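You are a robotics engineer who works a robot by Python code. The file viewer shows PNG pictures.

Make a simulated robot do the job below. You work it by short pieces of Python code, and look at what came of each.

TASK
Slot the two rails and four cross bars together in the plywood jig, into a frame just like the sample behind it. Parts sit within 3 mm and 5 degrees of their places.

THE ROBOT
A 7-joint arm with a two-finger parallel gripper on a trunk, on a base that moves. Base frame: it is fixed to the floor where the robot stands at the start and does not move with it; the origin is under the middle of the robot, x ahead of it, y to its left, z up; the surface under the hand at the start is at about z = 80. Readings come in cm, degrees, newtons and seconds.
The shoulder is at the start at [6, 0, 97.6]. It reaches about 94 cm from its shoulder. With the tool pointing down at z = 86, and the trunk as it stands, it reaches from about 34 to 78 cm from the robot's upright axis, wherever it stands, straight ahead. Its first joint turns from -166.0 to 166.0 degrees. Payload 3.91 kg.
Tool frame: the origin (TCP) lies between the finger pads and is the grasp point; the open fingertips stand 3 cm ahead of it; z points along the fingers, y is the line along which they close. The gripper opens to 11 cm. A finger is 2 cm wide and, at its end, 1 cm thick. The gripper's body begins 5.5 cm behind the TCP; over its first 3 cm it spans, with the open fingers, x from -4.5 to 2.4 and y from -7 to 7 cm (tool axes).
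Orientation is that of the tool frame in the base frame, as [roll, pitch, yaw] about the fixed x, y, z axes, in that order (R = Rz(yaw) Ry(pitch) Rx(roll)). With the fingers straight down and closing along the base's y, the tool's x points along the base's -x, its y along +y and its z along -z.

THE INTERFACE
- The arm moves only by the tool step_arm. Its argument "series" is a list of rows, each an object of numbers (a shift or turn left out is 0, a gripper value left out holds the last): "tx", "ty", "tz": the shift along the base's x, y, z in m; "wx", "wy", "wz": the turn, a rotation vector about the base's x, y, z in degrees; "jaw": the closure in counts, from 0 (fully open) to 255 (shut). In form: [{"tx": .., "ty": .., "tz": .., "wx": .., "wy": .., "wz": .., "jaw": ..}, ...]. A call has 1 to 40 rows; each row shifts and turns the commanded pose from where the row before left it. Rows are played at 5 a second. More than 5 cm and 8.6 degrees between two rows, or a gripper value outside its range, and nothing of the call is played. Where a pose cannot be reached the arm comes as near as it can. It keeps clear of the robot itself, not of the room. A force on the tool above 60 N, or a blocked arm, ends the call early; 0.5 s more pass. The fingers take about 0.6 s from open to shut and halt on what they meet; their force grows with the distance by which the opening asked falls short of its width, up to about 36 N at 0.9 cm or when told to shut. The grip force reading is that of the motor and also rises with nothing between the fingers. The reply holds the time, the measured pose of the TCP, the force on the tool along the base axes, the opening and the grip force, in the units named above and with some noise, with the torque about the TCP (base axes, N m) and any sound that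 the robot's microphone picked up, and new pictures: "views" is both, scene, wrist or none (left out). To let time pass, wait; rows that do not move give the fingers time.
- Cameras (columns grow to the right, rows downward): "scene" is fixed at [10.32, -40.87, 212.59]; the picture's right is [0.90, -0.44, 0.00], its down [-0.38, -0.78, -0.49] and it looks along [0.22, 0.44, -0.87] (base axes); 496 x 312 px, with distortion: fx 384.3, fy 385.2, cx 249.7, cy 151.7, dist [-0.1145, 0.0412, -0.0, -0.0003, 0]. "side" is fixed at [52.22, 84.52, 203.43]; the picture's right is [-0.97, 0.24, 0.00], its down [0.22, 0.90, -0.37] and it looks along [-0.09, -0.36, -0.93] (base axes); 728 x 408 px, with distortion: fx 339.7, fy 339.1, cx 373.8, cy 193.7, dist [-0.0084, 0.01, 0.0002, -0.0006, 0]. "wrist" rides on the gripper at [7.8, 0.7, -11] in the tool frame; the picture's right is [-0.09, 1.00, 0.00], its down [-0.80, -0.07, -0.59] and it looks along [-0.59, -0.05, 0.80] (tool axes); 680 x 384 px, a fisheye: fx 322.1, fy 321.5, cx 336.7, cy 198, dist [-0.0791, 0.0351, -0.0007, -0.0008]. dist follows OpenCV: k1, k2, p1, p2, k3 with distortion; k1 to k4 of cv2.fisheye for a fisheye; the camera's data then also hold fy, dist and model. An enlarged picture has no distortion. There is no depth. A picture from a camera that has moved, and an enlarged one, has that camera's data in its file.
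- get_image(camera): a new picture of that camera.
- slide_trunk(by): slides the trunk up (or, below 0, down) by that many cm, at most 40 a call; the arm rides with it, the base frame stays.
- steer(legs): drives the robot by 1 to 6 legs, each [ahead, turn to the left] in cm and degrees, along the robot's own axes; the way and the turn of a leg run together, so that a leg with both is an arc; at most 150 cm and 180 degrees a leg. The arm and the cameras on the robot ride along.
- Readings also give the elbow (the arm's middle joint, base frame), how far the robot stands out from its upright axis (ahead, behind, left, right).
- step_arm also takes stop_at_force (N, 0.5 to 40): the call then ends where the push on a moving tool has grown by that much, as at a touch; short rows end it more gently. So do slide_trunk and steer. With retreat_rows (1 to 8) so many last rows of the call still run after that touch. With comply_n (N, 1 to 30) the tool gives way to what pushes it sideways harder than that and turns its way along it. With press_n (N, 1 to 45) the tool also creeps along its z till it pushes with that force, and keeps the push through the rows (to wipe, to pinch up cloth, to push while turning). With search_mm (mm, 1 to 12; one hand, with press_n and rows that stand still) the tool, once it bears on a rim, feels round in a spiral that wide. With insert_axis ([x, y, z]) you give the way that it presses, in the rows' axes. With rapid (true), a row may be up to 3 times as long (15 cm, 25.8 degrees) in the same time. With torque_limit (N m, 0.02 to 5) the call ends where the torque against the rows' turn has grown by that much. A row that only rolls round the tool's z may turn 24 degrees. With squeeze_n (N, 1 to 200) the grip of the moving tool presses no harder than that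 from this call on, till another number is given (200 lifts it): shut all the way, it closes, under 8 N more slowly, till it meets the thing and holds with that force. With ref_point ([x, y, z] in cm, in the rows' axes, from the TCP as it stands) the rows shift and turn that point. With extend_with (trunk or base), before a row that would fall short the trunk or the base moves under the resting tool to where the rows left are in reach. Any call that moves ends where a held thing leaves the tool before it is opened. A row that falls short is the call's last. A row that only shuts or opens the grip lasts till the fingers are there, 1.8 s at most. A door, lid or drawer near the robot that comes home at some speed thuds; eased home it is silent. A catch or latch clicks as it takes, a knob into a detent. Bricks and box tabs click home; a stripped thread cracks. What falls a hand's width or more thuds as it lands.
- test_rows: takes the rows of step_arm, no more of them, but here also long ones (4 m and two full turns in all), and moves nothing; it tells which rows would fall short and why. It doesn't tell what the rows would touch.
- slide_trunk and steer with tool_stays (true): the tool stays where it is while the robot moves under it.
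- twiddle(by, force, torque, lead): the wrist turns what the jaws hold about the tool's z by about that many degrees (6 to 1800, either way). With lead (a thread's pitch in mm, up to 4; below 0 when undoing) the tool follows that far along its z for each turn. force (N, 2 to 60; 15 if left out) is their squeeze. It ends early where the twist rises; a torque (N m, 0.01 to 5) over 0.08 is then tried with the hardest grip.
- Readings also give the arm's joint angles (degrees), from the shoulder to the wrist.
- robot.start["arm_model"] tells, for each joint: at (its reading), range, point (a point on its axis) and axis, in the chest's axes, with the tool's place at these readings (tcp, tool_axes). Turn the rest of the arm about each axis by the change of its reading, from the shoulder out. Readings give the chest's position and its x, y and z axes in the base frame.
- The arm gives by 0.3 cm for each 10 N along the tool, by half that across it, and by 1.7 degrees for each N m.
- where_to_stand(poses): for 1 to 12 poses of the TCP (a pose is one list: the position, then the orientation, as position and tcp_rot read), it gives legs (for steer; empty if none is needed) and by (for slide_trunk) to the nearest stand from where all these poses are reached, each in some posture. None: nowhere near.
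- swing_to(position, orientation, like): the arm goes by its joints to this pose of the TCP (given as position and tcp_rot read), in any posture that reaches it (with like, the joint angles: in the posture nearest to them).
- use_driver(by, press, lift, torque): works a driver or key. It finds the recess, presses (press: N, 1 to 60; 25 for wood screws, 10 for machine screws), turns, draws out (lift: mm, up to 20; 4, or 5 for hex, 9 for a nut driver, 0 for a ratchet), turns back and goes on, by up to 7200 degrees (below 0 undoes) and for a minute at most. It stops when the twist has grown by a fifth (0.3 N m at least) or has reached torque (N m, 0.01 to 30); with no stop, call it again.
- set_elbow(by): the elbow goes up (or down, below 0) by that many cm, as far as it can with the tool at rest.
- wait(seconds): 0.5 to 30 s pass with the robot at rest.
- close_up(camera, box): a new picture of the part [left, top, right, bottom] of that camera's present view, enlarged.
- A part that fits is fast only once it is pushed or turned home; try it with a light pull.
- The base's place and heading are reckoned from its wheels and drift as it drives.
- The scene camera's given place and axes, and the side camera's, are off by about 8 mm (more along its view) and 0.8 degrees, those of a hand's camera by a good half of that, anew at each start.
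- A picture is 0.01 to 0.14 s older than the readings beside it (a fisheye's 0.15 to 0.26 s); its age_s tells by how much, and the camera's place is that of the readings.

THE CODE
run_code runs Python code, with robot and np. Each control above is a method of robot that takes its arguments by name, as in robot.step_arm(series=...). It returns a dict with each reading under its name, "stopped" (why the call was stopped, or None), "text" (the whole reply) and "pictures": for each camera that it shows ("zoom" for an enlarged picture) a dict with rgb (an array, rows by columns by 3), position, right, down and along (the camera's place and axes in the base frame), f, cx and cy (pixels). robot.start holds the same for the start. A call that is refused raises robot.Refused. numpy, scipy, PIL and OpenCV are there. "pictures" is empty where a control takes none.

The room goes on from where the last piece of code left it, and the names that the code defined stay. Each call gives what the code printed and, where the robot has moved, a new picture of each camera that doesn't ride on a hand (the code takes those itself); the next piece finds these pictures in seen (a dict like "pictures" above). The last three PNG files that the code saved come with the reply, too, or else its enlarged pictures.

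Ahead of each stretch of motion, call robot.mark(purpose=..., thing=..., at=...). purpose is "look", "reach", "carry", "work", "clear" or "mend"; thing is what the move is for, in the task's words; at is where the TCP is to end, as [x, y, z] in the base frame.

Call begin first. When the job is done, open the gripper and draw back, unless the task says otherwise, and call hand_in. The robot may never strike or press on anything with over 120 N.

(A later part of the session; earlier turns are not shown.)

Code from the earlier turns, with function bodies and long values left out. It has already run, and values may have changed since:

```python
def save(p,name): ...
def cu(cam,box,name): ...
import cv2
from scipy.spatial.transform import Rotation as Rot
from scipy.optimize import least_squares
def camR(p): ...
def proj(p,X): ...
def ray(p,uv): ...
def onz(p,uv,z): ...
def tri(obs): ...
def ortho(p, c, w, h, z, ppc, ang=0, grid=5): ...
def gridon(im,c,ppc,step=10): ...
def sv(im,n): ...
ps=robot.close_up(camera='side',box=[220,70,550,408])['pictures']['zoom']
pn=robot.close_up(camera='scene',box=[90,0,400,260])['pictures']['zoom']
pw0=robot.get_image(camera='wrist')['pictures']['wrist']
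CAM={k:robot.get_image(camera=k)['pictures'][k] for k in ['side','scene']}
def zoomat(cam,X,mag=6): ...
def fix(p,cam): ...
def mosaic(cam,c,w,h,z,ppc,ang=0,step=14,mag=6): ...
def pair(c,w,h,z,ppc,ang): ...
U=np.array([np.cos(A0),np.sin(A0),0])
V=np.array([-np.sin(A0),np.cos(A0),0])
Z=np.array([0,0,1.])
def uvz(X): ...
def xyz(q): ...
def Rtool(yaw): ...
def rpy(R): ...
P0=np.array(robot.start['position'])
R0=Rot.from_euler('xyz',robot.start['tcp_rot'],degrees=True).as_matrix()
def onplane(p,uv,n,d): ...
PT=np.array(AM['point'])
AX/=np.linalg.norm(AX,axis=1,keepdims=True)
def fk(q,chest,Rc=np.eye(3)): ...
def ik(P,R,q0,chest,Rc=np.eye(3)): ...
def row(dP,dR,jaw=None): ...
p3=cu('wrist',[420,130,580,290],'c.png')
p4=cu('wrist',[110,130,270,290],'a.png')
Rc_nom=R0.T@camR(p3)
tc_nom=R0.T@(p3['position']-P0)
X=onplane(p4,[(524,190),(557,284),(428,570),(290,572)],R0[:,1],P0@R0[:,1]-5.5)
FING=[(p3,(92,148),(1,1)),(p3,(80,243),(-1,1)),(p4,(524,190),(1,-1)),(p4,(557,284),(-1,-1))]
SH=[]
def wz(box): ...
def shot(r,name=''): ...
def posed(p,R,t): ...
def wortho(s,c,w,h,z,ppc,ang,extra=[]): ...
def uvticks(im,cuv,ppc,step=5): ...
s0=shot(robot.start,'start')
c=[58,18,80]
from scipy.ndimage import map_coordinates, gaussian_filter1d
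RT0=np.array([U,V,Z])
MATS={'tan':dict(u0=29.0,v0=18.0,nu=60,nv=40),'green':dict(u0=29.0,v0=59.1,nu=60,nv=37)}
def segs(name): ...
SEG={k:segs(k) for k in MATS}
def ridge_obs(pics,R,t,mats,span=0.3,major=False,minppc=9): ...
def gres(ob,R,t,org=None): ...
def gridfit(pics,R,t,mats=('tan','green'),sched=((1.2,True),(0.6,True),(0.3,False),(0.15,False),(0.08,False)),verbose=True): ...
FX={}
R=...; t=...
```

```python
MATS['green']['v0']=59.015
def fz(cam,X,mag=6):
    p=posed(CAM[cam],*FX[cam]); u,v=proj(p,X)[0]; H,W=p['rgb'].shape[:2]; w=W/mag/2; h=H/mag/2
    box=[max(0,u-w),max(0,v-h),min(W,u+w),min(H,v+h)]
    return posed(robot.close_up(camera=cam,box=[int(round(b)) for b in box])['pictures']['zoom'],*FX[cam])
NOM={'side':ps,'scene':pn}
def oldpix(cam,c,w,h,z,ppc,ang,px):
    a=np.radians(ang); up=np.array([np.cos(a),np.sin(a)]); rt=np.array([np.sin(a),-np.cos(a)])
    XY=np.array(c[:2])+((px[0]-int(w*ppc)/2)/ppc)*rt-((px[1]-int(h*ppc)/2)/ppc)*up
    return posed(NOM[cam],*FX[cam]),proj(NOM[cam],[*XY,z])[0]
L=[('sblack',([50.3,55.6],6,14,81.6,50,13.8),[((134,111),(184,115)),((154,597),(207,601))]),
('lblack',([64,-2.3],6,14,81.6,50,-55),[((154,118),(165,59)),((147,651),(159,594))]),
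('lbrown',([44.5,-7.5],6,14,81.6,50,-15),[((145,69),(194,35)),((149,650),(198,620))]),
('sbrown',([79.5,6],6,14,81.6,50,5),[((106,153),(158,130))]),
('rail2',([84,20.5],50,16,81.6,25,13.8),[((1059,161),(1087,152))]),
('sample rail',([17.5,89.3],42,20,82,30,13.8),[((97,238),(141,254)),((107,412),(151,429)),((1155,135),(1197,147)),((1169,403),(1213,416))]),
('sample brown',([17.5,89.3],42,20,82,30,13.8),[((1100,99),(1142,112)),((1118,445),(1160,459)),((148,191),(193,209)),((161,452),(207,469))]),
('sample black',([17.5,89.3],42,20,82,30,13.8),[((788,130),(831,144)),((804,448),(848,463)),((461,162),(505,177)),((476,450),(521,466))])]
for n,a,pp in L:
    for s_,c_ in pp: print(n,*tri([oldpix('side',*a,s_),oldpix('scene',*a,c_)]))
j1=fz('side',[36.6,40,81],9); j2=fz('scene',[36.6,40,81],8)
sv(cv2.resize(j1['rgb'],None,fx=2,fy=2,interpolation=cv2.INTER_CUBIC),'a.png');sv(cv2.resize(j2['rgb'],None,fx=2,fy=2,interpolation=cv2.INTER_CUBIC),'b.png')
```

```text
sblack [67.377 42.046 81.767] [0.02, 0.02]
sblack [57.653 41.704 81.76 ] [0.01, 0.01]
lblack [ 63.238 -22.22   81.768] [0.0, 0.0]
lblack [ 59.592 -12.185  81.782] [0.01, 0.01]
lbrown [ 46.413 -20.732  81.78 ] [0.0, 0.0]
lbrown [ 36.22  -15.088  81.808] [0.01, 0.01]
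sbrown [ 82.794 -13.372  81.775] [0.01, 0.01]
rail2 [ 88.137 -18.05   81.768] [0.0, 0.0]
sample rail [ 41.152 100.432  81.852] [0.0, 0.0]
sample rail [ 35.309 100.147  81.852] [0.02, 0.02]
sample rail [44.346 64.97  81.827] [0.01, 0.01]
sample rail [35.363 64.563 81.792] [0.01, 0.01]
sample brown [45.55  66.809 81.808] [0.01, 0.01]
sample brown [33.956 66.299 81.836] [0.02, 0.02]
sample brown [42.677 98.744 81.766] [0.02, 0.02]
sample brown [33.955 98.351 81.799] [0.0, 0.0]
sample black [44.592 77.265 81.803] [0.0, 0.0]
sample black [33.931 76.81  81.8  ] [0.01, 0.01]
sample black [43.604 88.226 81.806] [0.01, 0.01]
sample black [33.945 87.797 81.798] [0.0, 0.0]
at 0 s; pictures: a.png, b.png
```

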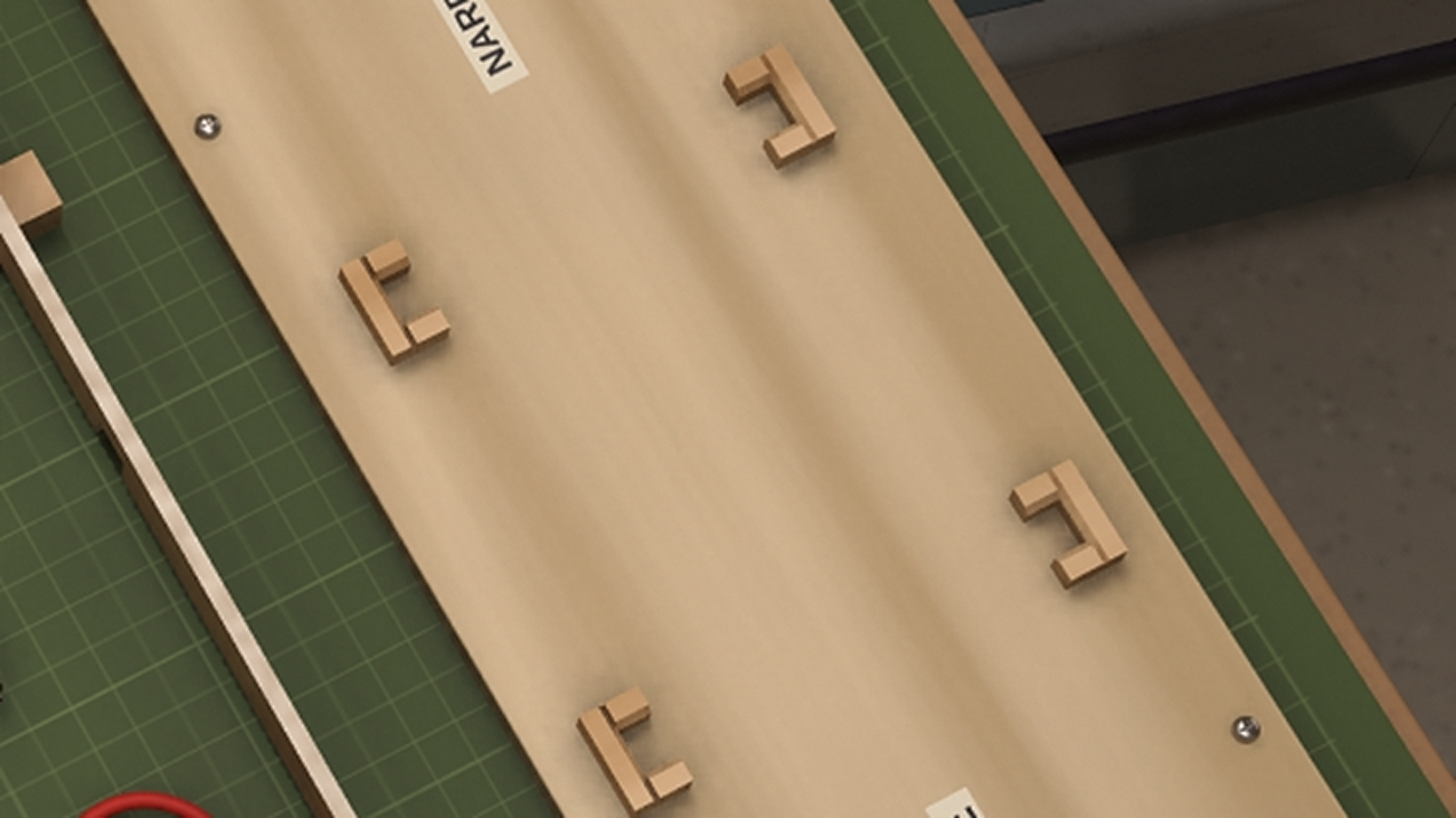

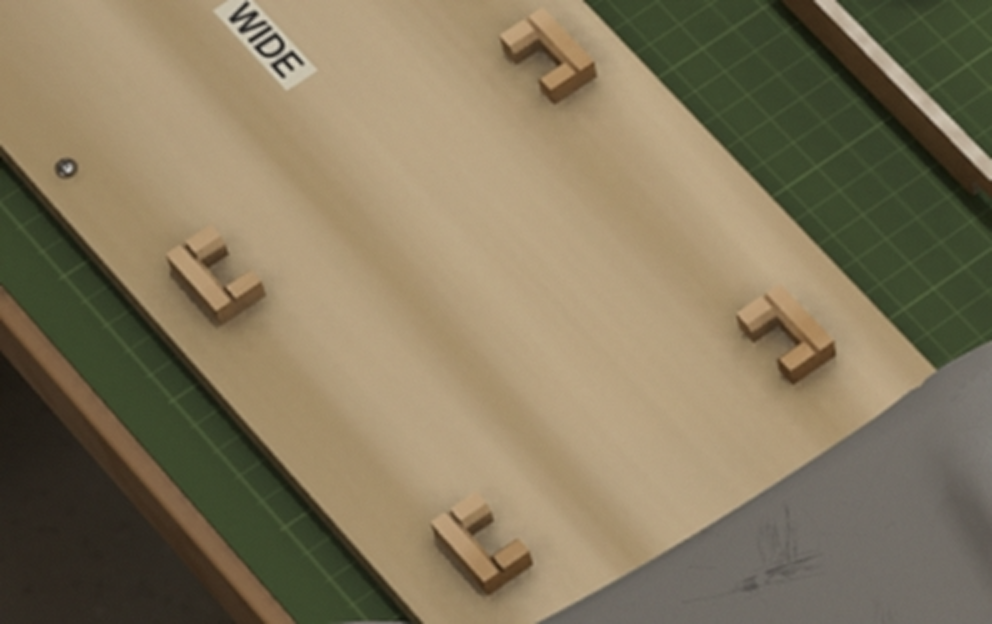

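```python
JP=[]
for a,b in [((339,270),(834,342)),((391,357),(783,285)),((782,44),(484,583)),((835,130),(431,524)),((1070,459),(218,313)),((1127,549),(167,256)),((577,719),(595,62)),((633,813),(546,8)),((1246,729),(66,168)),((967,788),(288,89)),((927,810),(317,70))]:
    X,e=tri([(j1,(np.array(a)-.5)/2),(j2,(np.array(b)-.5)/2)]); print(X,e); JP.append(X)
print(np.mean(JP[:4],0),np.mean(JP[4:8],0))
def fo(cam,c,w,h,ppc,ang=0,mag=6): return ortho(fz(cam,c,mag),c,w,h,c[2],ppc,ang)
def cross(im):
    im=im.copy();H,W=im.shape[:2]; cv2.drawMarker(im,(W//2,H//2),(0,255,255),cv2.MARKER_CROSS,12,1); return im
cs=[[48.3,56.3,82.3],[48.3,23.8,82.3],[86.7,16,81.8],[88.1,-16.5,81.8]]
sv(np.vstack([np.hstack([cross(fo(cam,c,6,5,60)) for c in cs]) for cam in ['side','scene']]),'a.png')
```

```text
[42.542 33.49  81.466] [0.0, 0.0]
[42.568 35.721 81.502] [0.03, 0.03]
[31.507 33.457 81.529] [0.01, 0.01]
[31.516 35.72  81.519] [0.0, 0.0]
[31.025 44.442 81.519] [0.03, 0.03]
[31.025 46.71  81.559] [0.01, 0.01]
[43.069 44.488 81.516] [0.01, 0.01]
[43.09  46.752 81.522] [0.04, 0.04]
[30.725 51.105 80.966] [0.01, 0.01]
[36.559 49.438 80.95 ] [0.04, 0.04]
[37.515 49.454 80.918] [0.03, 0.03]
[37.033 34.597 81.504] [37.052 45.598 81.529]
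at 0 s; pictures: a.png
```

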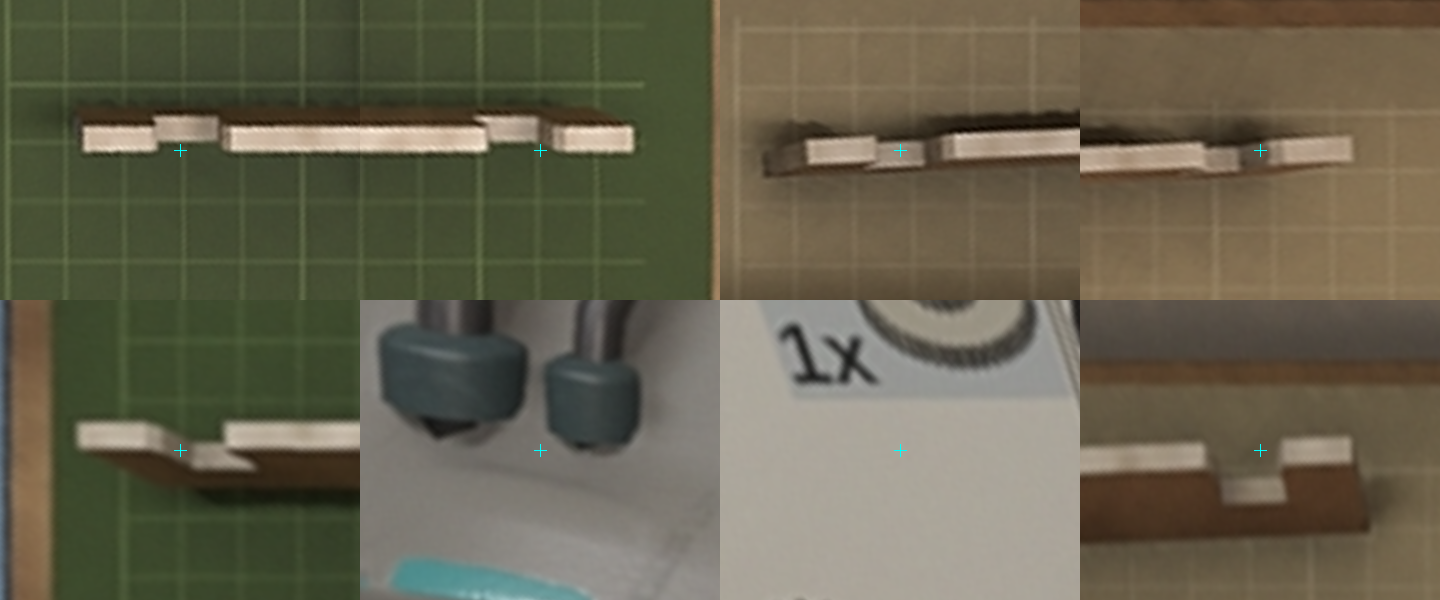

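```python
robot.mark(purpose='reach',thing='long black cross bar',at=[52.4,8.2,111.3])
r=robot.steer(legs=[[5.2,6.5]]); print(r['text'])
s1=shot(r,'after steer')
R,t,ob,e=gridfit(s1['z'],RT0@s1['Rn'],RT0@s1['tn']+[0.1,0.4,-0.8]); s1['R'],s1['t']=R,t
print(RT0@s1['tn'],np.degrees(Rot.from_matrix(R@(RT0@s1['Rn']).T).as_rotvec()))
q1=posed(cu('side',[235,110,375,270],'a.png'),*FX['side']);q2=posed(cu('scene',[235,35,405,185],'b.png'),*FX['scene'])
for n,a,b in [('top right',(232,38),(320,158)),('top left',(360,311),(150,20)),('bot left',(489,310),(91,146)),('table corner',(168,78),(403,260))]:
    print(n,*tri([(q1,a),(q2,b)]))
q1=posed(cu('scene',[425,105,475,150],'a.png'),*FX['scene']);q2=posed(cu('side',[165,50,205,100],'b.png'),*FX['side'])
for a,b in [((212,63),(307,216)),((358,170),(254,79))]: print('wall',*tri([(q1,a),(q2,b)]))
cu('side',[385,70,495,205],'a.png');cu('scene',[150,170,300,312],'b.png'); save(s1['full'],'c.png')
```

```text
time_s: 1.4
position: [52.34, 8.08, 111.38]
tcp_rot: [179.9, 0.0, -173.8]
contact_force: [0.5, -0.8, -0.1]
moment: [0.02, -0.01, 0.02]
gripper_width: 10.97
grip_force: 0.0
joint angles: [-10.3, 4.7, -7.5, 96.9, 0.6, 78.5, 2.8]
elbow: [17.9, 2.29, 135.32]
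trunk travel left (down, up): [-42.1, 18.9]
robot x, y, heading: [5.2, 0.26, 6.3]
stands out: [52.3, 25.6, 25.9, 25.8]
chest position: [5.12, 0.22, 97.66]
chest axes: [[0.994, 0.1098, 0.0001], [-0.1098, 0.994, 0.0], [-0.0001, 0.0, 1.0]]
n 3057 mad 0.008 major/minor [np.float64(1.74), np.float64(1.75)] [ 45.212  -2.905 121.573]
[ 45.354  -3.279 122.33 ] [-0.013  0.091  0.124]
2.55 times; it has an f, cx and cy of its own 865.5
2.03 times; it has an f, cx and cy of its own 779.2
top right [ 77.389  -6.191 106.526] [0.01, 0.01]
top left [ 77.314  35.811 106.327] [0.03, 0.03]
bot left [62.147 35.657 80.558] [0.06, 0.06]
table corner [ 90.817 -24.114  80.144] [0.22, 0.22]
6.66 times; it has an f, cx and cy of its own 2561.2
8.15 times; it has an f, cx and cy of its own 2768.0
wall [ 91.994 -28.488 115.346] [0.03, 0.03]
wall [ 91.913 -36.253 115.463] [0.01, 0.01]
3.02 times; it has an f, cx and cy of its own 1024.4
2.14 times; it has an f, cx and cy of its own 820.6
at 1 s; pictures: scene, side, a.png, b.png, c.png
```

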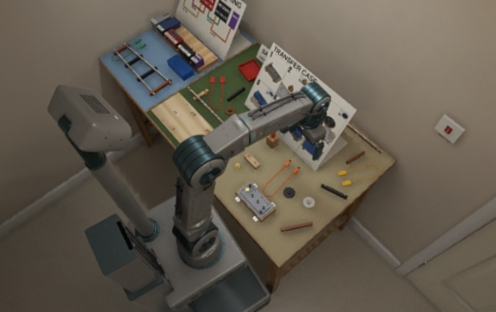

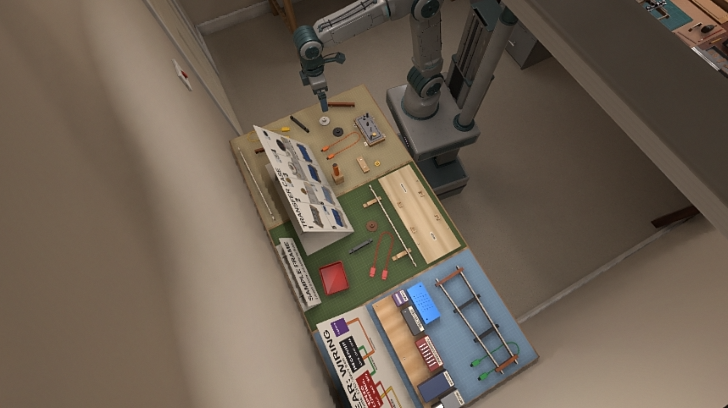

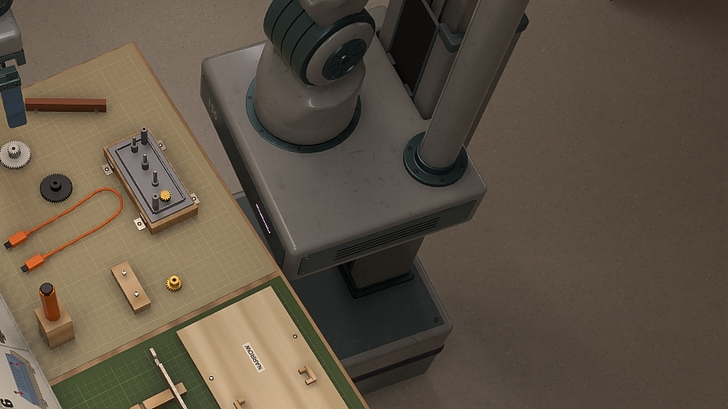

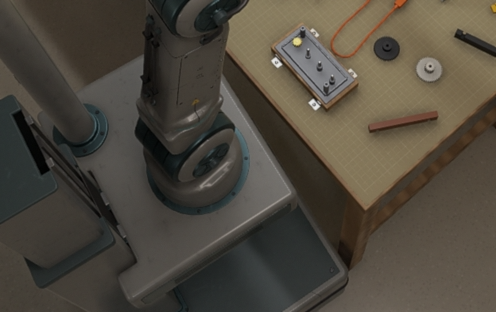

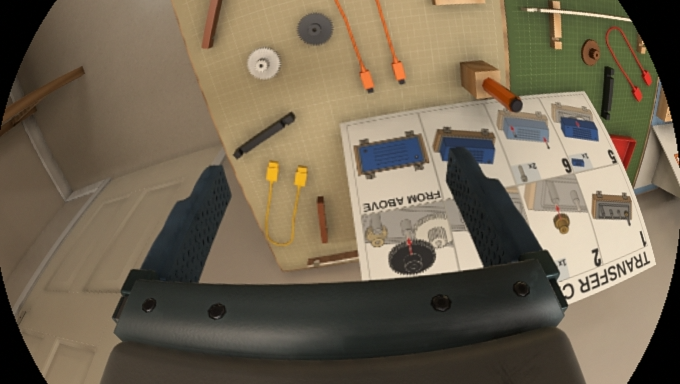

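```python
from scipy.interpolate import PchipInterpolator
from scipy.spatial.transform import Slerp
RT=RT0.copy(); dT=np.array([-0.1,0.2,-0.4]); LAST=r; TIP=2.5
def toolT(r): return RT@np.array(r['position'])+dT, RT@Rot.from_euler('xyz',r['tcp_rot'],degrees=True).as_matrix()
def toB(P): return [round(float(x),1) for x in RT.T@(np.array(P)-dT)]
def chestT(r): return RT@np.array(r['chest position'])+dT, RT@np.array(r['chest axes']).T
def jawc(w): return int(round(255*(1-w/11)))
def boxpts(lo,hi,d=0.7):
    g=np.meshgrid(*[np.linspace(a,b,max(2,int((b-a)/d)+1)) for a,b in zip(lo,hi)],indexing='ij'); P=np.stack([x.ravel() for x in g],1)
    return P[(np.isclose(P,lo)|np.isclose(P,hi)).any(1)]
def cylpts(a,b,rad,d=1.0):
    a=np.array(a,float);b=np.array(b,float);n=(b-a)/np.linalg.norm(b-a);e1=np.cross(n,[.3,.5,.81]);e1/=np.linalg.norm(e1);e2=np.cross(n,e1);o=[]
    ph=np.linspace(0,2*np.pi,24,endpoint=False);ring=np.outer(np.cos(ph),e1)+np.outer(np.sin(ph),e2)
    for s in np.linspace(0,1,int(np.linalg.norm(b-a)/d)+2): o.append(a+(b-a)*s+rad*ring)
    for c in (a,b):
        for f in (.1,.4,.7): o.append(c+f*rad*ring)
    return np.vstack(o)
HAND=np.vstack([boxpts([-2.4,-5.7,-12],[2.4,5.7,-6.3]),boxpts([-4.6,-2.5,-12.5],[-2.4,2.5,-7]),cylpts([0,0,-11.5],[0,0,-18],4.3),boxpts([6.5,-1,-15.5],[10.8,2.4,-9.8]),boxpts([0,-.5,-15],[8,1.7,-12])])
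WRIST=np.vstack([cylpts(PT[5]-AX[5]*5.5,PT[5]+AX[5]*5.5,4.4),cylpts(PT[5]-AX[5]*7.5,PT[5]+AX[5]*6.3,2.2)])
FORE=np.vstack([cylpts(PT[5]-AX[4]*3,PT[5]-AX[4]*33,5.3),cylpts(PT[3]-AX[3]*7,PT[3]+AX[3]*7,6)])
UPPER=cylpts(PT[1],PT[3],6.5)
def dbox(P,c,h,R=np.eye(3)):
    d=np.abs((P-np.array(c))@R)-np.array(h); return np.linalg.norm(np.maximum(d,0),axis=1)+np.minimum(d.max(1),0)
RPL=Rot.from_euler('y',30.4,degrees=True).as_matrix()
ENV={'placard':([69.85,14.8,93.4],[.25,21.05,15.1],RPL),'fin':([75,1.9,90],[6,.3,10]),'fin2':([75,27.5,90],[6,.3,10]),'wall':([101.9,0,100],[10,200,200]),'driver':([58.2,13.9,87],[1.9,1.9,7]),'placard2':([78,80,93],[8,21,14]),'sign':([86.5,40,84],[3.5,13.2,4.5]),'case':([37,-1.5,82.5],[4,8,3]),'tray':([76.3,47.7,81.2],[5,5.6,1.2]),'boxes':([58,82,82],[12,20,2.5])}
def clear(path,held=None,w=3,r=None,dz=None,verbose=True,q=None):
    r=r or LAST; q=np.array(r['joint angles'] if q is None else q,float); ch,Rc=chestT(r); best={}; emax=0;q4=999
    F=np.vstack([boxpts([-1,-w/2-1,-.5],[1,w/2+1,TIP],.5),boxpts([-1.3,-w/2-1.6,-6.5],[1.3,w/2+1.6,-.3])])
    for i,(P,R) in enumerate(path):
        c=ch+([0,0,dz[i]] if dz is not None else 0)
        q,e=ik(P,R,q,c,Rc); emax=max(emax,e); q4=min(q4,q[3]); Ts=fk(q,c,Rc)[2]
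        parts={'hand':HAND@R.T+P,'fingers':F@R.T+P,'wrist':WRIST@Ts[4][0].T+Ts[4][1],'fore':FORE@Ts[3][0].T+Ts[3][1],'upper':UPPER@Ts[2][0].T+Ts[2][1]}
        if held is not None: parts['held']=held@R.T+P
        for en,b in ENV.items():
            for pn_,X in parts.items():
                d=dbox(X,*b).min()
                if d<best.get(en,(99,))[0]: best[en]=(round(float(d),1),pn_,i)
    if verbose: print('rows',len(path),'ikerr %.2f'%emax,'min q4 %.0f'%q4,'q end',q.round(0),{k:v for k,v in best.items() if v[0]<6})
    return best,q
def mkpath(wps,start=None,vmax=3.5,wmax=7.0,acc=0.9,blend=2.5):
    Ps=[(start or toolT(LAST))]+[(np.array(p,float),R) for p,R in wps]
    seg=[max(np.linalg.norm(b[0]-a[0]),np.degrees(Rot.from_matrix(b[1]@a[1].T).magnitude())*vmax/wmax,1e-3) for a,b in zip(Ps,Ps[1:])]
    s=np.r_[0,np.cumsum(seg)];L=s[-1]; sl=Slerp(s,Rot.from_matrix([p[1] for p in Ps])); PP=np.array([p[0] for p in Ps])
    ta=min(vmax/acc,np.sqrt(L/acc)); vp=acc*ta; Tt=2*ta+(L-acc*ta*ta)/vp; n=max(1,int(np.ceil(Tt))); out=[]
    for k in range(1,n+1):
        t=Tt*k/n; x=.5*acc*t*t if t<ta else (L-.5*acc*(Tt-t)**2 if t>Tt-ta else .5*acc*ta*ta+vp*(t-ta))
        b=max(0,min(blend,x,L-x)); xs=np.clip(x+np.linspace(-b,b,11),0,L)
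        out.append((np.array([np.interp(xs,s,PP[:,j]).mean() for j in range(3)]),sl(xs).mean().as_matrix()))
    return Ps[0],out
JAW=0
def torows(st,path,jaw=None,jaw_from=0.0,jaw_to=0.8):
    rows=[];prev=st;n=len(path)
    for i,p in enumerate(path):
        j=None if jaw is None else JAW+(jaw-JAW)*np.clip(((i+1)/n-jaw_from)/(jaw_to-jaw_from),0,1)
        rows.append(row(RT.T@(p[0]-prev[0]),RT.T@p[1]@prev[1].T@RT,j)); prev=p
    return rows
def brief(r):
    P,R=toolT(r); print('T',P,'rot',np.degrees(Rot.from_matrix(R@Rtool(0).T).as_rotvec()).round(2),'F',r['contact_force'],'M',r['moment'],'w',r['gripper_width'],'g',r['grip_force'],'q',r['joint angles'],'chest',r['chest position'][2],'stopped:',r['stopped'],[l for l in r['text'].split('\n') if l.split(':')[0] not in robot.start])
def play(rows,**kw):
    global LAST,JAW
    for i in range(0,len(rows),40):
        LAST=robot.step_arm(series=rows[i:i+40],**kw); brief(LAST)
        for x in rows[i:i+40]: JAW=x.get('jaw',JAW)
        if LAST['stopped']: break
    return LAST
PARTS={'lblack':(np.array([61.415,-17.2]),-70.03,10.68),'sblack':(np.array([62.515,41.875]),2.01,9.73),'lbrown':(np.array([41.32,-17.91]),-28.97,11.63),'sbrown':(np.array([78.45,-12.75]),-8.3,8.8)}
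c,yaw,Lb=PARTS['lblack']
st,path=mkpath([([c[0]-1,c[1]-.5,93],Rtool(yaw)),([*c,87],Rtool(yaw))])
clear(path,w=8); rows=torows(st,path,jawc(3)); print(robot.test_rows(series=rows)['text'])
print(fk(np.array(LAST['joint angles']),*chestT(LAST))[0],toolT(LAST)[0])
```

```text
rows 15 ikerr 0.00 min q4 96 q end [ -3.  34. -18.  97.  13.  51.  43.] {}
every row is in reach
[ 52.619  -4.836 111.027] [ 52.64   -4.622 110.98 ]
at 1 s; pictures: scene, side
```

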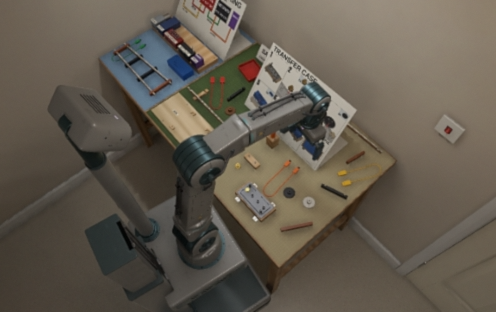

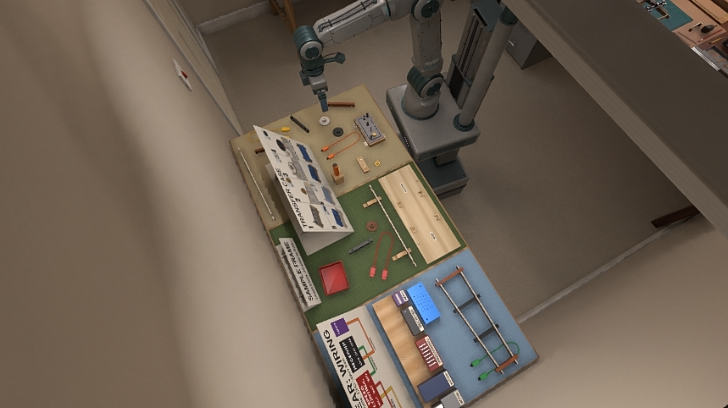

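```python
robot.mark(purpose='reach',thing='long black cross bar',at=toB([*c,83]))
r=play(rows)
s2=shot(r,'over lblack')
R,t,ob,e=gridfit(s2['z'],RT0@s2['Rn'],RT0@s2['tn']+[-0.1,0.3,-0.8]); s2['R'],s2['t']=R,t
print(RT0@s2['tn'],np.degrees(Rot.from_matrix(R@(RT0@s2['Rn']).T).as_rotvec()))
save(s2['full'],'a.png'); p5=cu('wrist',[270,100,410,240],'b.png')
q1=fz('scene',[*c,85],9); sv(cv2.resize(q1['rgb'],None,fx=2,fy=2,interpolation=cv2.INTER_CUBIC),'c.png')
```

```text
T [ 61.792 -17.272  86.9  ] rot [ -0.32   0.1  -69.8 ] F [0.1, 0.5, -0.1] M [0.02, 0.01, 0.01] w 2.98 g 0.1 q [-3.0, 34.1, -17.1, 96.9, 11.9, 51.1, 43.4] chest 97.66 stopped: None ["joints allow a turn about the tool's z of: [160.0, -270.0]"]
n 936 mad 0.009 major/minor [np.float64(1.56), np.float64(1.69)] [59.988 -9.435 97.53 ]
[59.702 -9.969 98.24 ] [ 0.125  0.079 -0.013]
4.57 times; it has an f, cx and cy of its own 1473.4
at 5 s; pictures: scene, side, a.png, b.png, c.png
```

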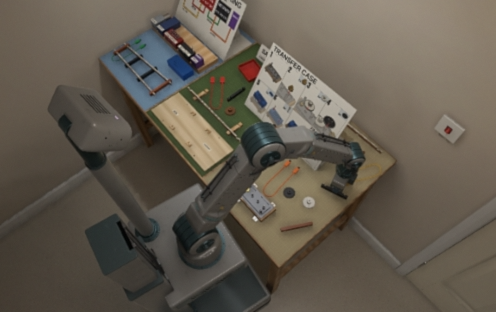

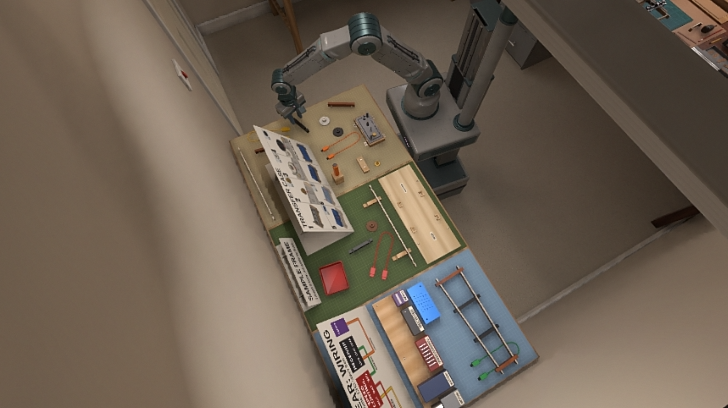

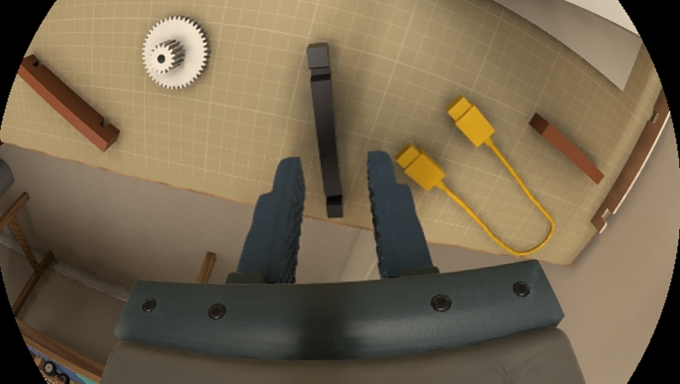

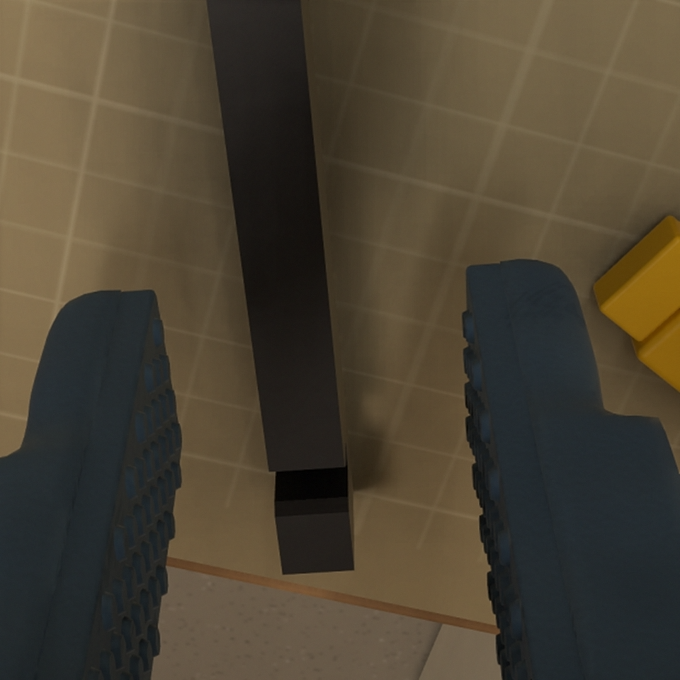

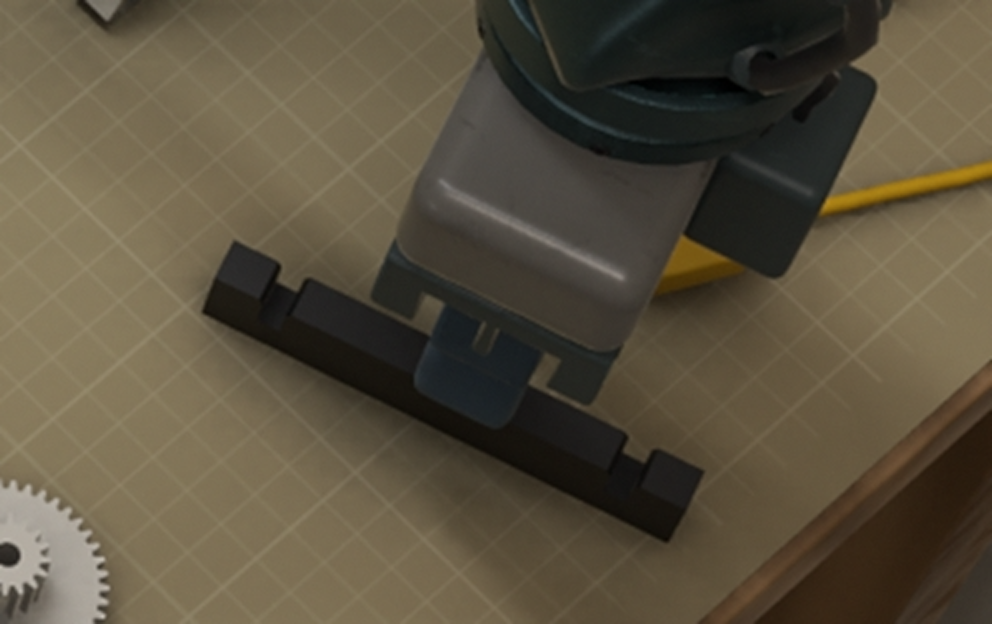

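```python
FG=[(p,uv,s,10.97) for p,uv,s in FING]+[(p5,(153,290),(1,-1),2.98),(p5,(467,266),(1,1),2.98)]
def calib(shots,free_tip=False,verbose=True):
    global HR,Ht,RT,dT
    def un(x): return Rot.from_rotvec(np.radians(x[:3])).as_matrix()@Rc_nom,tc_nom+x[3:6],Rot.from_euler('z',x[6],degrees=True).as_matrix()@RT0,x[7:10]
    def f(x):
        HR,Ht,RT,dT=un(x);o=[]
        for p,uv,s,w in FG: o+=list((proj(posed(p,HR,Ht),[s[0]*x[10],s[1]*(w/2+x[11]),TIP])[0]-uv)/1.0)
        for s in shots:
            r=s['r'];P=RT@np.array(r['position'])+dT;R=RT@Rot.from_euler('xyz',r['tcp_rot'],degrees=True).as_matrix()
            Rv=s['R']@HR.T;Pv=s['t']-Rv@Ht
            o+=list((Pv-P)/0.06)+list(np.degrees(Rot.from_matrix(Rv@R.T).as_rotvec())/0.1)
        return np.array(o)
    s=least_squares(f,np.r_[np.zeros(10),.9,.06]); HR,Ht,RT,dT=un(s.x)
    if verbose: print('x',s.x,'Ht',Ht,'\nres',s.fun[:12].round(1)); print(s.fun[12:].reshape(-1,6).round(1))
calib([s1,s2])
def toolV(s): Rv=s['R']@HR.T; return s['t']-Rv@Ht,Rv
def yawtilt(R):
    M=R@Rtool(0).T; y=np.degrees(np.arctan2(M[1,0]-M[0,1],M[0,0]+M[1,1])); return np.r_[np.degrees(Rot.from_matrix(R@Rtool(y).T).as_rotvec())[:2],y]
P,R=toolV(s2); print(P,yawtilt(R))
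def drawbox(p,im,P,R,lo,hi,col=(0,255,255),sc=1):
    C=np.array([[x,y,z] for x in (lo[0],hi[0]) for y in (lo[1],hi[1]) for z in (lo[2],hi[2])]); w=(proj(p,C@R.T+P)+.5)*sc-.5
    for i in range(8):
        for b in (1,2,4):
            if not i&b: cv2.line(im,tuple((w[i]*16).astype(int)),tuple((w[i|b]*16).astype(int)),col,1,cv2.LINE_AA,4)
for cam,n in (('scene','a.png'),('side','b.png')):
    q1=fz(cam,[*c,89],7); im=cv2.resize(q1['rgb'],None,fx=2,fy=2,interpolation=cv2.INTER_CUBIC)
    drawbox(q1,im,P,R,[-1,1.5,0],[1,2.5,TIP],sc=2);drawbox(q1,im,P,R,[-1,-2.5,0],[1,-1.5,TIP],sc=2);drawbox(q1,im,P,R,[-2.4,-5.5,-11],[2.4,5.5,-6.5],(255,0,0),sc=2); sv(im,n)
```

```text
x [-0.026  0.109 -0.086  0.146  0.162  0.452 -0.014  0.235  0.153 -0.43   0.949  0.095] Ht [  8.056   0.762 -10.651] 
res [ 1.1 -0.8 -1.1 -0.4 -0.8 -1.7  0.2 -0.1  0.5  0.8  0.1  0.8]
[[ 2.2 -0.6 -0.4 -0.3 -0.4  1.5]
 [-2.2  0.6  0.4  0.2  0.2 -0.9]]
[ 61.991 -17.295  86.894] [ -0.177   0.265 -69.905]
at 5 s; pictures: a.png, b.png
```

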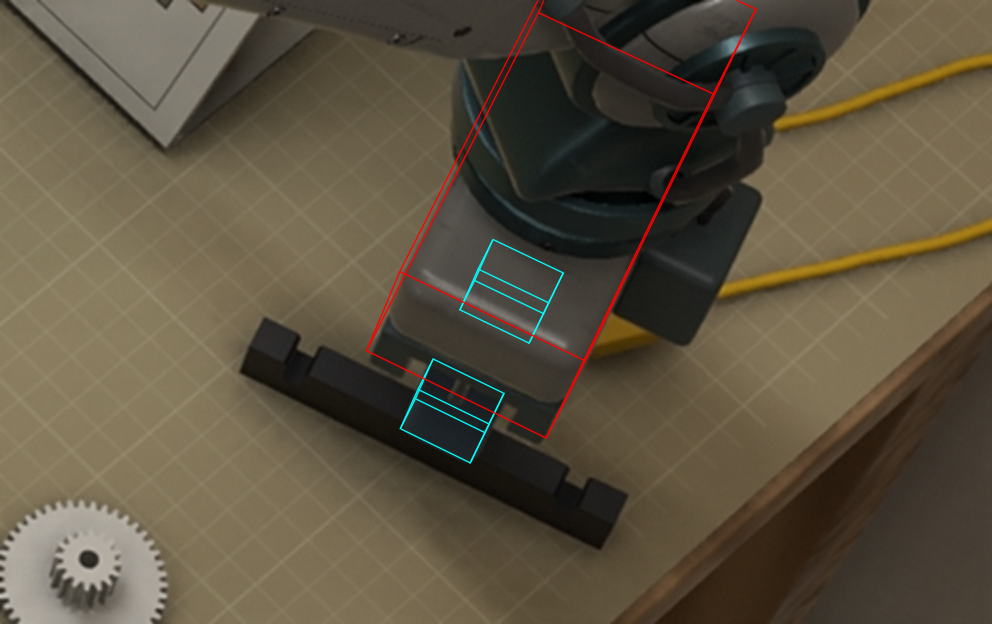

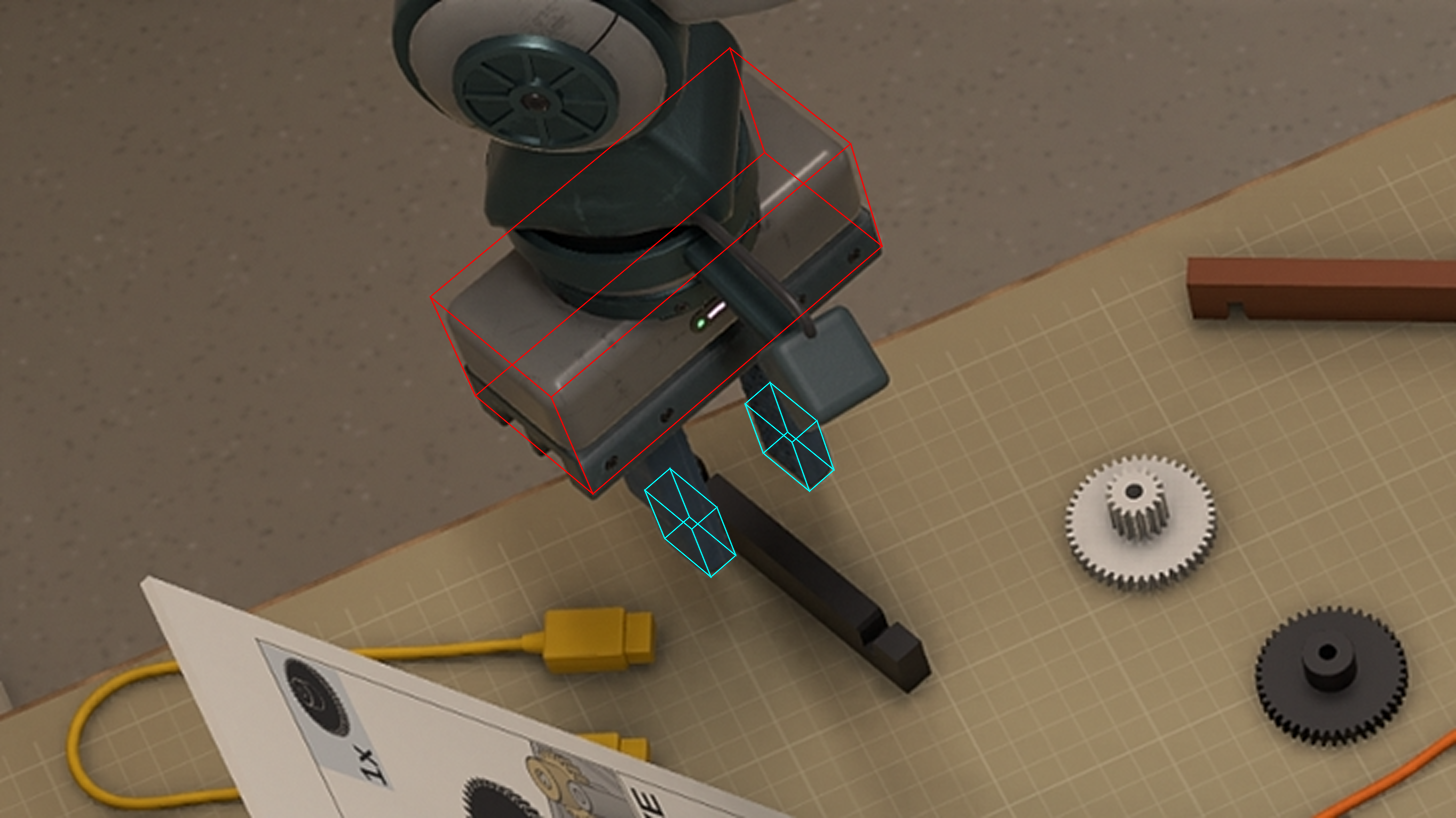

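```python
def look(name='',r=None,mats=('tan','green')):
    r=r or LAST; s=shot(r,name); P,R=toolT(r)
    s['R'],s['t'],ob,e=gridfit(s['z'],R@HR,P+R@Ht,mats=mats,sched=((0.6,True),(0.3,False),(0.15,False),(0.08,False)))
    Pv,Rv=toolV(s); print(name,'seen',Pv,yawtilt(Rv),'read',P,yawtilt(R)); return s
def go(wps,start=None,jaw=None,held=None,vmax=3.5,acc=0.9,wmax=7,tail=[],jf=0,jt=0.8,minclear=1.0,blend=2.5,**kw):
    st,path=mkpath(wps,start,vmax=vmax,acc=acc,wmax=wmax,blend=blend); b,q=clear(path,held=held,w=11*(1-min(JAW,255 if jaw is None else jaw)/255))
    assert min(v[0] for v in b.values())>=minclear,'too close'
    return play(torows(st,path,jaw,jf,jt)+tail,**kw)
go([([*c,82.85],Rtool(yaw))],start=toolV(s2),vmax=1.5,acc=0.5)
s3=look('at lblack')
P,R=toolV(s3); d=R.T@(np.r_[c,82.85]-P); print(d)
if abs(d[1])<0.2:
    play([{'jaw':jawc(1.9)},{'jaw':jawc(1.3)},{'jaw':255},{}])
    s4=look('holding lblack'); save(s4['full'],'a.png'); cu('wrist',[250,20,420,290],'b.png')
```

```text
rows 6 ikerr 0.00 min q4 97 q end [ -2.  37. -16. 100.  13.  45.  42.] {}
T [ 61.356 -17.184  82.97 ] rot [  0.27   0.2  -69.91] F [0.5, 0.6, -0.1] M [0.0, 0.0, 0.02] w 2.98 g 0.0 q [-2.0, 36.6, -15.8, 100.0, 13.5, 45.2, 41.8] chest 97.66 stopped: None ["joints allow a turn about the tool's z of: [170.0, -270.0]"]
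n 662 mad 0.009 major/minor [np.float64(1.69), np.float64(1.69)] [59.211 -9.424 93.668]
at lblack seen [ 61.288 -17.222  83.   ] [  0.161  -0.148 -69.923] read [ 61.356 -17.184  82.97 ] [  0.316   0.009 -69.914]
[-0.023  0.126  0.15 ]
T [ 61.368 -17.177  82.95 ] rot [  0.27   0.2  -69.91] F [0.4, 0.9, 0.4] M [-0.02, 0.0, -0.01] w 0.88 g 35.7 q [-2.0, 36.6, -15.8, 100.0, 13.5, 45.2, 41.8] chest 97.66 stopped: None ['mean force: [0.11, -0.12, -0.13]', "joints allow a turn about the tool's z of: [170.0, -270.0]"]
n 683 mad 0.009 major/minor [np.float64(1.62), np.float64(1.68)] [59.237 -9.324 93.631]
holding lblack seen [ 61.319 -17.122  82.963] [  0.16   -0.154 -69.901] read [ 61.368 -17.177  82.95 ] [  0.316   0.009 -69.914]
2.19 times; it has an f, cx and cy of its own 705.3
at 8 s; pictures: scene, side, a.png, b.png
```

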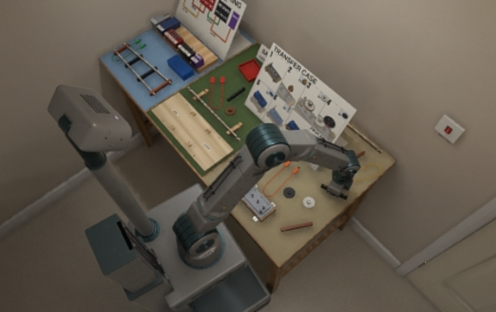

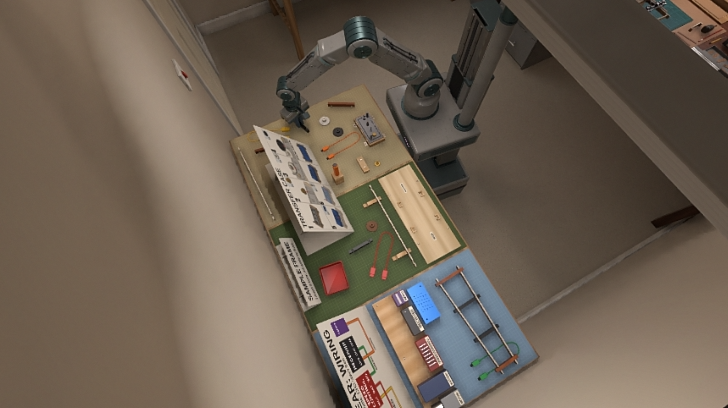

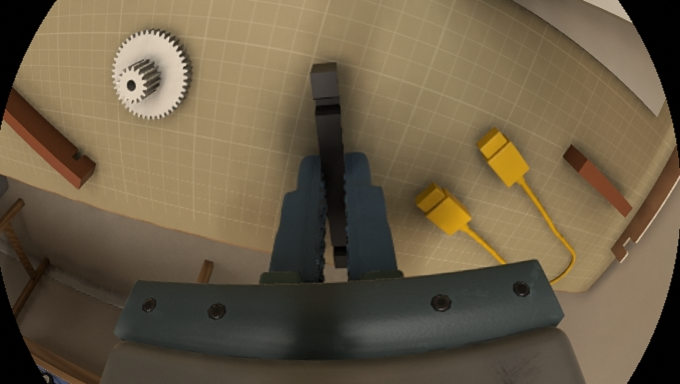

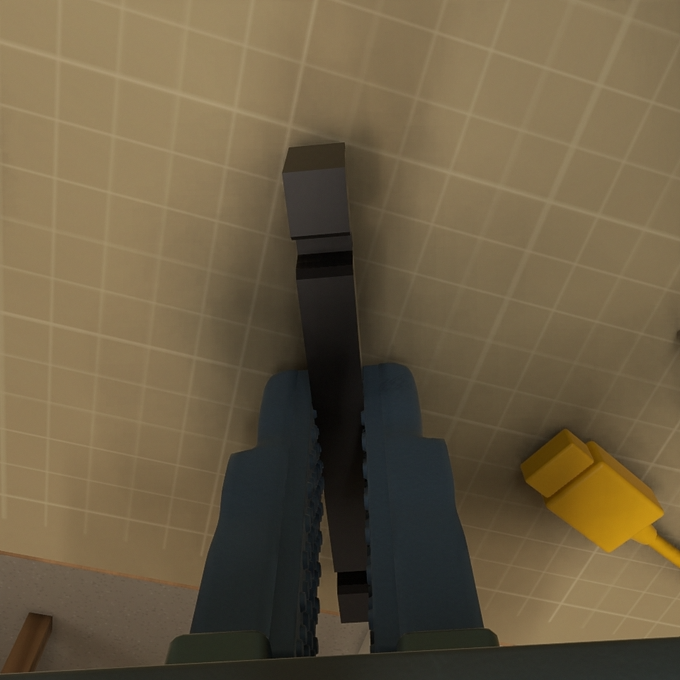

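```python
calib([s1,s2,s3,s4])
def wzoom_tool(X,half=35):
    u,v=proj(posed(pw0,HR,Ht),X)[0]; u=np.clip(u,half,680-half); v=np.clip(v,half,384-half)
    return posed(wz([u-half,v-half,u+half,v+half]),HR,Ht)
def edgefit(pics,edges,P,R,free=(0,1,2,3,4,5),spans=(0.2,0.08,0.04),prior=0.02):
    P=np.array(P,float);free=list(free)
    for span in spans:
        obs=[]
        for p in pics:
            im=np.log(np.asarray(p['rgb']).astype(float)+15);H,W=im.shape[:2]
            for a,b in edges:
                a=np.array(a,float);b=np.array(b,float)
                for s in np.linspace(0,1,7):
                    X=a+(b-a)*s;Xw=R@X+P;w=proj(p,Xw)[0];tg=proj(p,Xw+R@(b-a)*.01)[0]-w;tg/=np.linalg.norm(tg);n=np.array([-tg[1],tg[0]])
                    ppc=p['f']/((Xw-p['position'])@p['along']);m=max(3,span*ppc)
                    if not(m+5<w[0]<W-m-5 and m+5<w[1]<H-m-5): continue
                    o=np.arange(-m-2,m+2.01,.25);Q=w+o[:,None,None]*n+np.arange(-3,4)[None,:,None]*tg
                    g=np.sqrt(sum(gaussian_filter1d(map_coordinates(im[...,k],[Q[...,1],Q[...,0]],order=1).mean(1),3,order=1)**2 for k in range(3)))
                    j=g[8:-8].argmax()+8
                    if g[j]>0.008 and 8<j<len(o)-9: obs.append((p,X,w+o[j]*n,n,ppc))
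        def un(y):
            x=np.zeros(6);x[free]=y;return P+R@x[:3],R@Rot.from_rotvec(x[3:]/5).as_matrix()
        def f(y):
            P2,R2=un(y);return np.r_[[(proj(p,R2@X+P2)[0]-w)@n/ppc for p,X,w,n,ppc in obs],y*prior]
        s=least_squares(f,np.zeros(len(free)),loss='soft_l1',f_scale=0.01);P,R=un(s.x)
    print('edgefit n',len(obs),'mad %.3f'%np.median(abs(s.fun)),'p90 %.3f'%np.percentile(abs(s.fun),90))
    return P,R
FLIP=np.diag([-1.,1,-1])   # part axes in the tool frame when held upright (part +x away from the camera)
def bar_edges(L,ends=True):
    h=L/2;E=[([-h,-.4,1.8],[-h,.4,1.8]),([-h,-.4,0],[-h,.4,0]),([h,-.3,1.8],[h,.15,1.8]),([h-.9,-.5,1.8],[h-.1,-.5,1.8])]
    for y in (-.5,.5): E+=[([-h+.1,y,1.8],[-h+.9,y,1.8]),([-h+1.9,y,1.8],[-2.2,y,1.8])]
    return E
def inhand_bar(L,Ph,Rh=FLIP,free=(0,1,2,4,5),name='a.png'):
    pics=[wzoom_tool(Ph+Rh@[-L/2+1,0,1.5],45),wzoom_tool(Ph+Rh@[L/2-1,0,1.8],28)]
    Ph,Rh=edgefit(pics,bar_edges(L),Ph,Rh,free); ims=[]
    for p in pics:
        im=np.clip(255*(p['rgb']/255.)**.6,0,255).astype(np.uint8).copy();drawbox(p,im,Ph,Rh,[-L/2,-.5,0],[L/2,.5,1.8]);ims.append(im)
    sv(np.hstack(ims),name); print('in hand',Ph,np.degrees(Rot.from_matrix(FLIP@Rh).as_rotvec())); return Ph,Rh
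P,R=toolV(s4); Ph=R.T@(np.r_[c,80]-P); print(Ph); Ph[1]=0
Ph,Rh=inhand_bar(Lb,Ph,free=(0,1,4,5))
HELD=boxpts([-5.4,-.5,1.1],[5.4,.5,3])
JIG=np.array([37.04,40.10]); ZB=80.9
def toolfor(Pp,Rp,Ph,Rh): R=Rp@Rh.T; return np.array(Pp)-R@Ph,R
def Rz(a): return Rot.from_euler('z',a,degrees=True).as_matrix()
Pt,Rt=toolfor([37.05,45.6,ZB],Rz(0),Ph,Rh); print(Pt,yawtilt(Rt))
wps=[(P+[0,0,6],R),([52,-10,93],Rtool(-55)),([42,15,93],Rtool(-25)),(Pt+[0,-1,7],Rt),(Pt+[0,0,1.6],Rt)]
st,path=mkpath(wps); clear(path,held=HELD,w=1); print(robot.test_rows(series=torows(st,path))['text'])
```

```text
x [-0.074  0.009 -0.12   0.167  0.145  0.468 -0.05   0.218  0.194 -0.417  0.949  0.094] Ht [  8.078   0.745 -10.635] 
res [ 1.1 -0.8 -1.2 -0.4 -0.9 -1.8  0.2 -0.1  0.7  0.8  0.2  0.9]
[[ 2.6 -0.7 -0.6 -0.6  0.7  1.6]
 [-1.7  0.6  0.2  1.   1.  -0.9]
 [-0.6 -0.7  0.3 -0.8 -0.8 -0.1]
 [-0.3  0.9  0.  -0.8 -0.8  0.2]]
[-0.114  0.052  2.965]
edgefit n 52 mad 0.003 p90 0.004
in hand [-0.106 -0.001  2.965] [-0.    -0.331 -0.041]
[36.961 45.601 83.866] [-0.     0.331  0.041]
rows 28 ikerr 0.00 min q4 96 q end [-59.  36.  14.  96. -10.  50.  69.] {'case': (4.6, 'held', 11)}
every row is in reach
at 8 s; pictures: scene, side, a.png
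```

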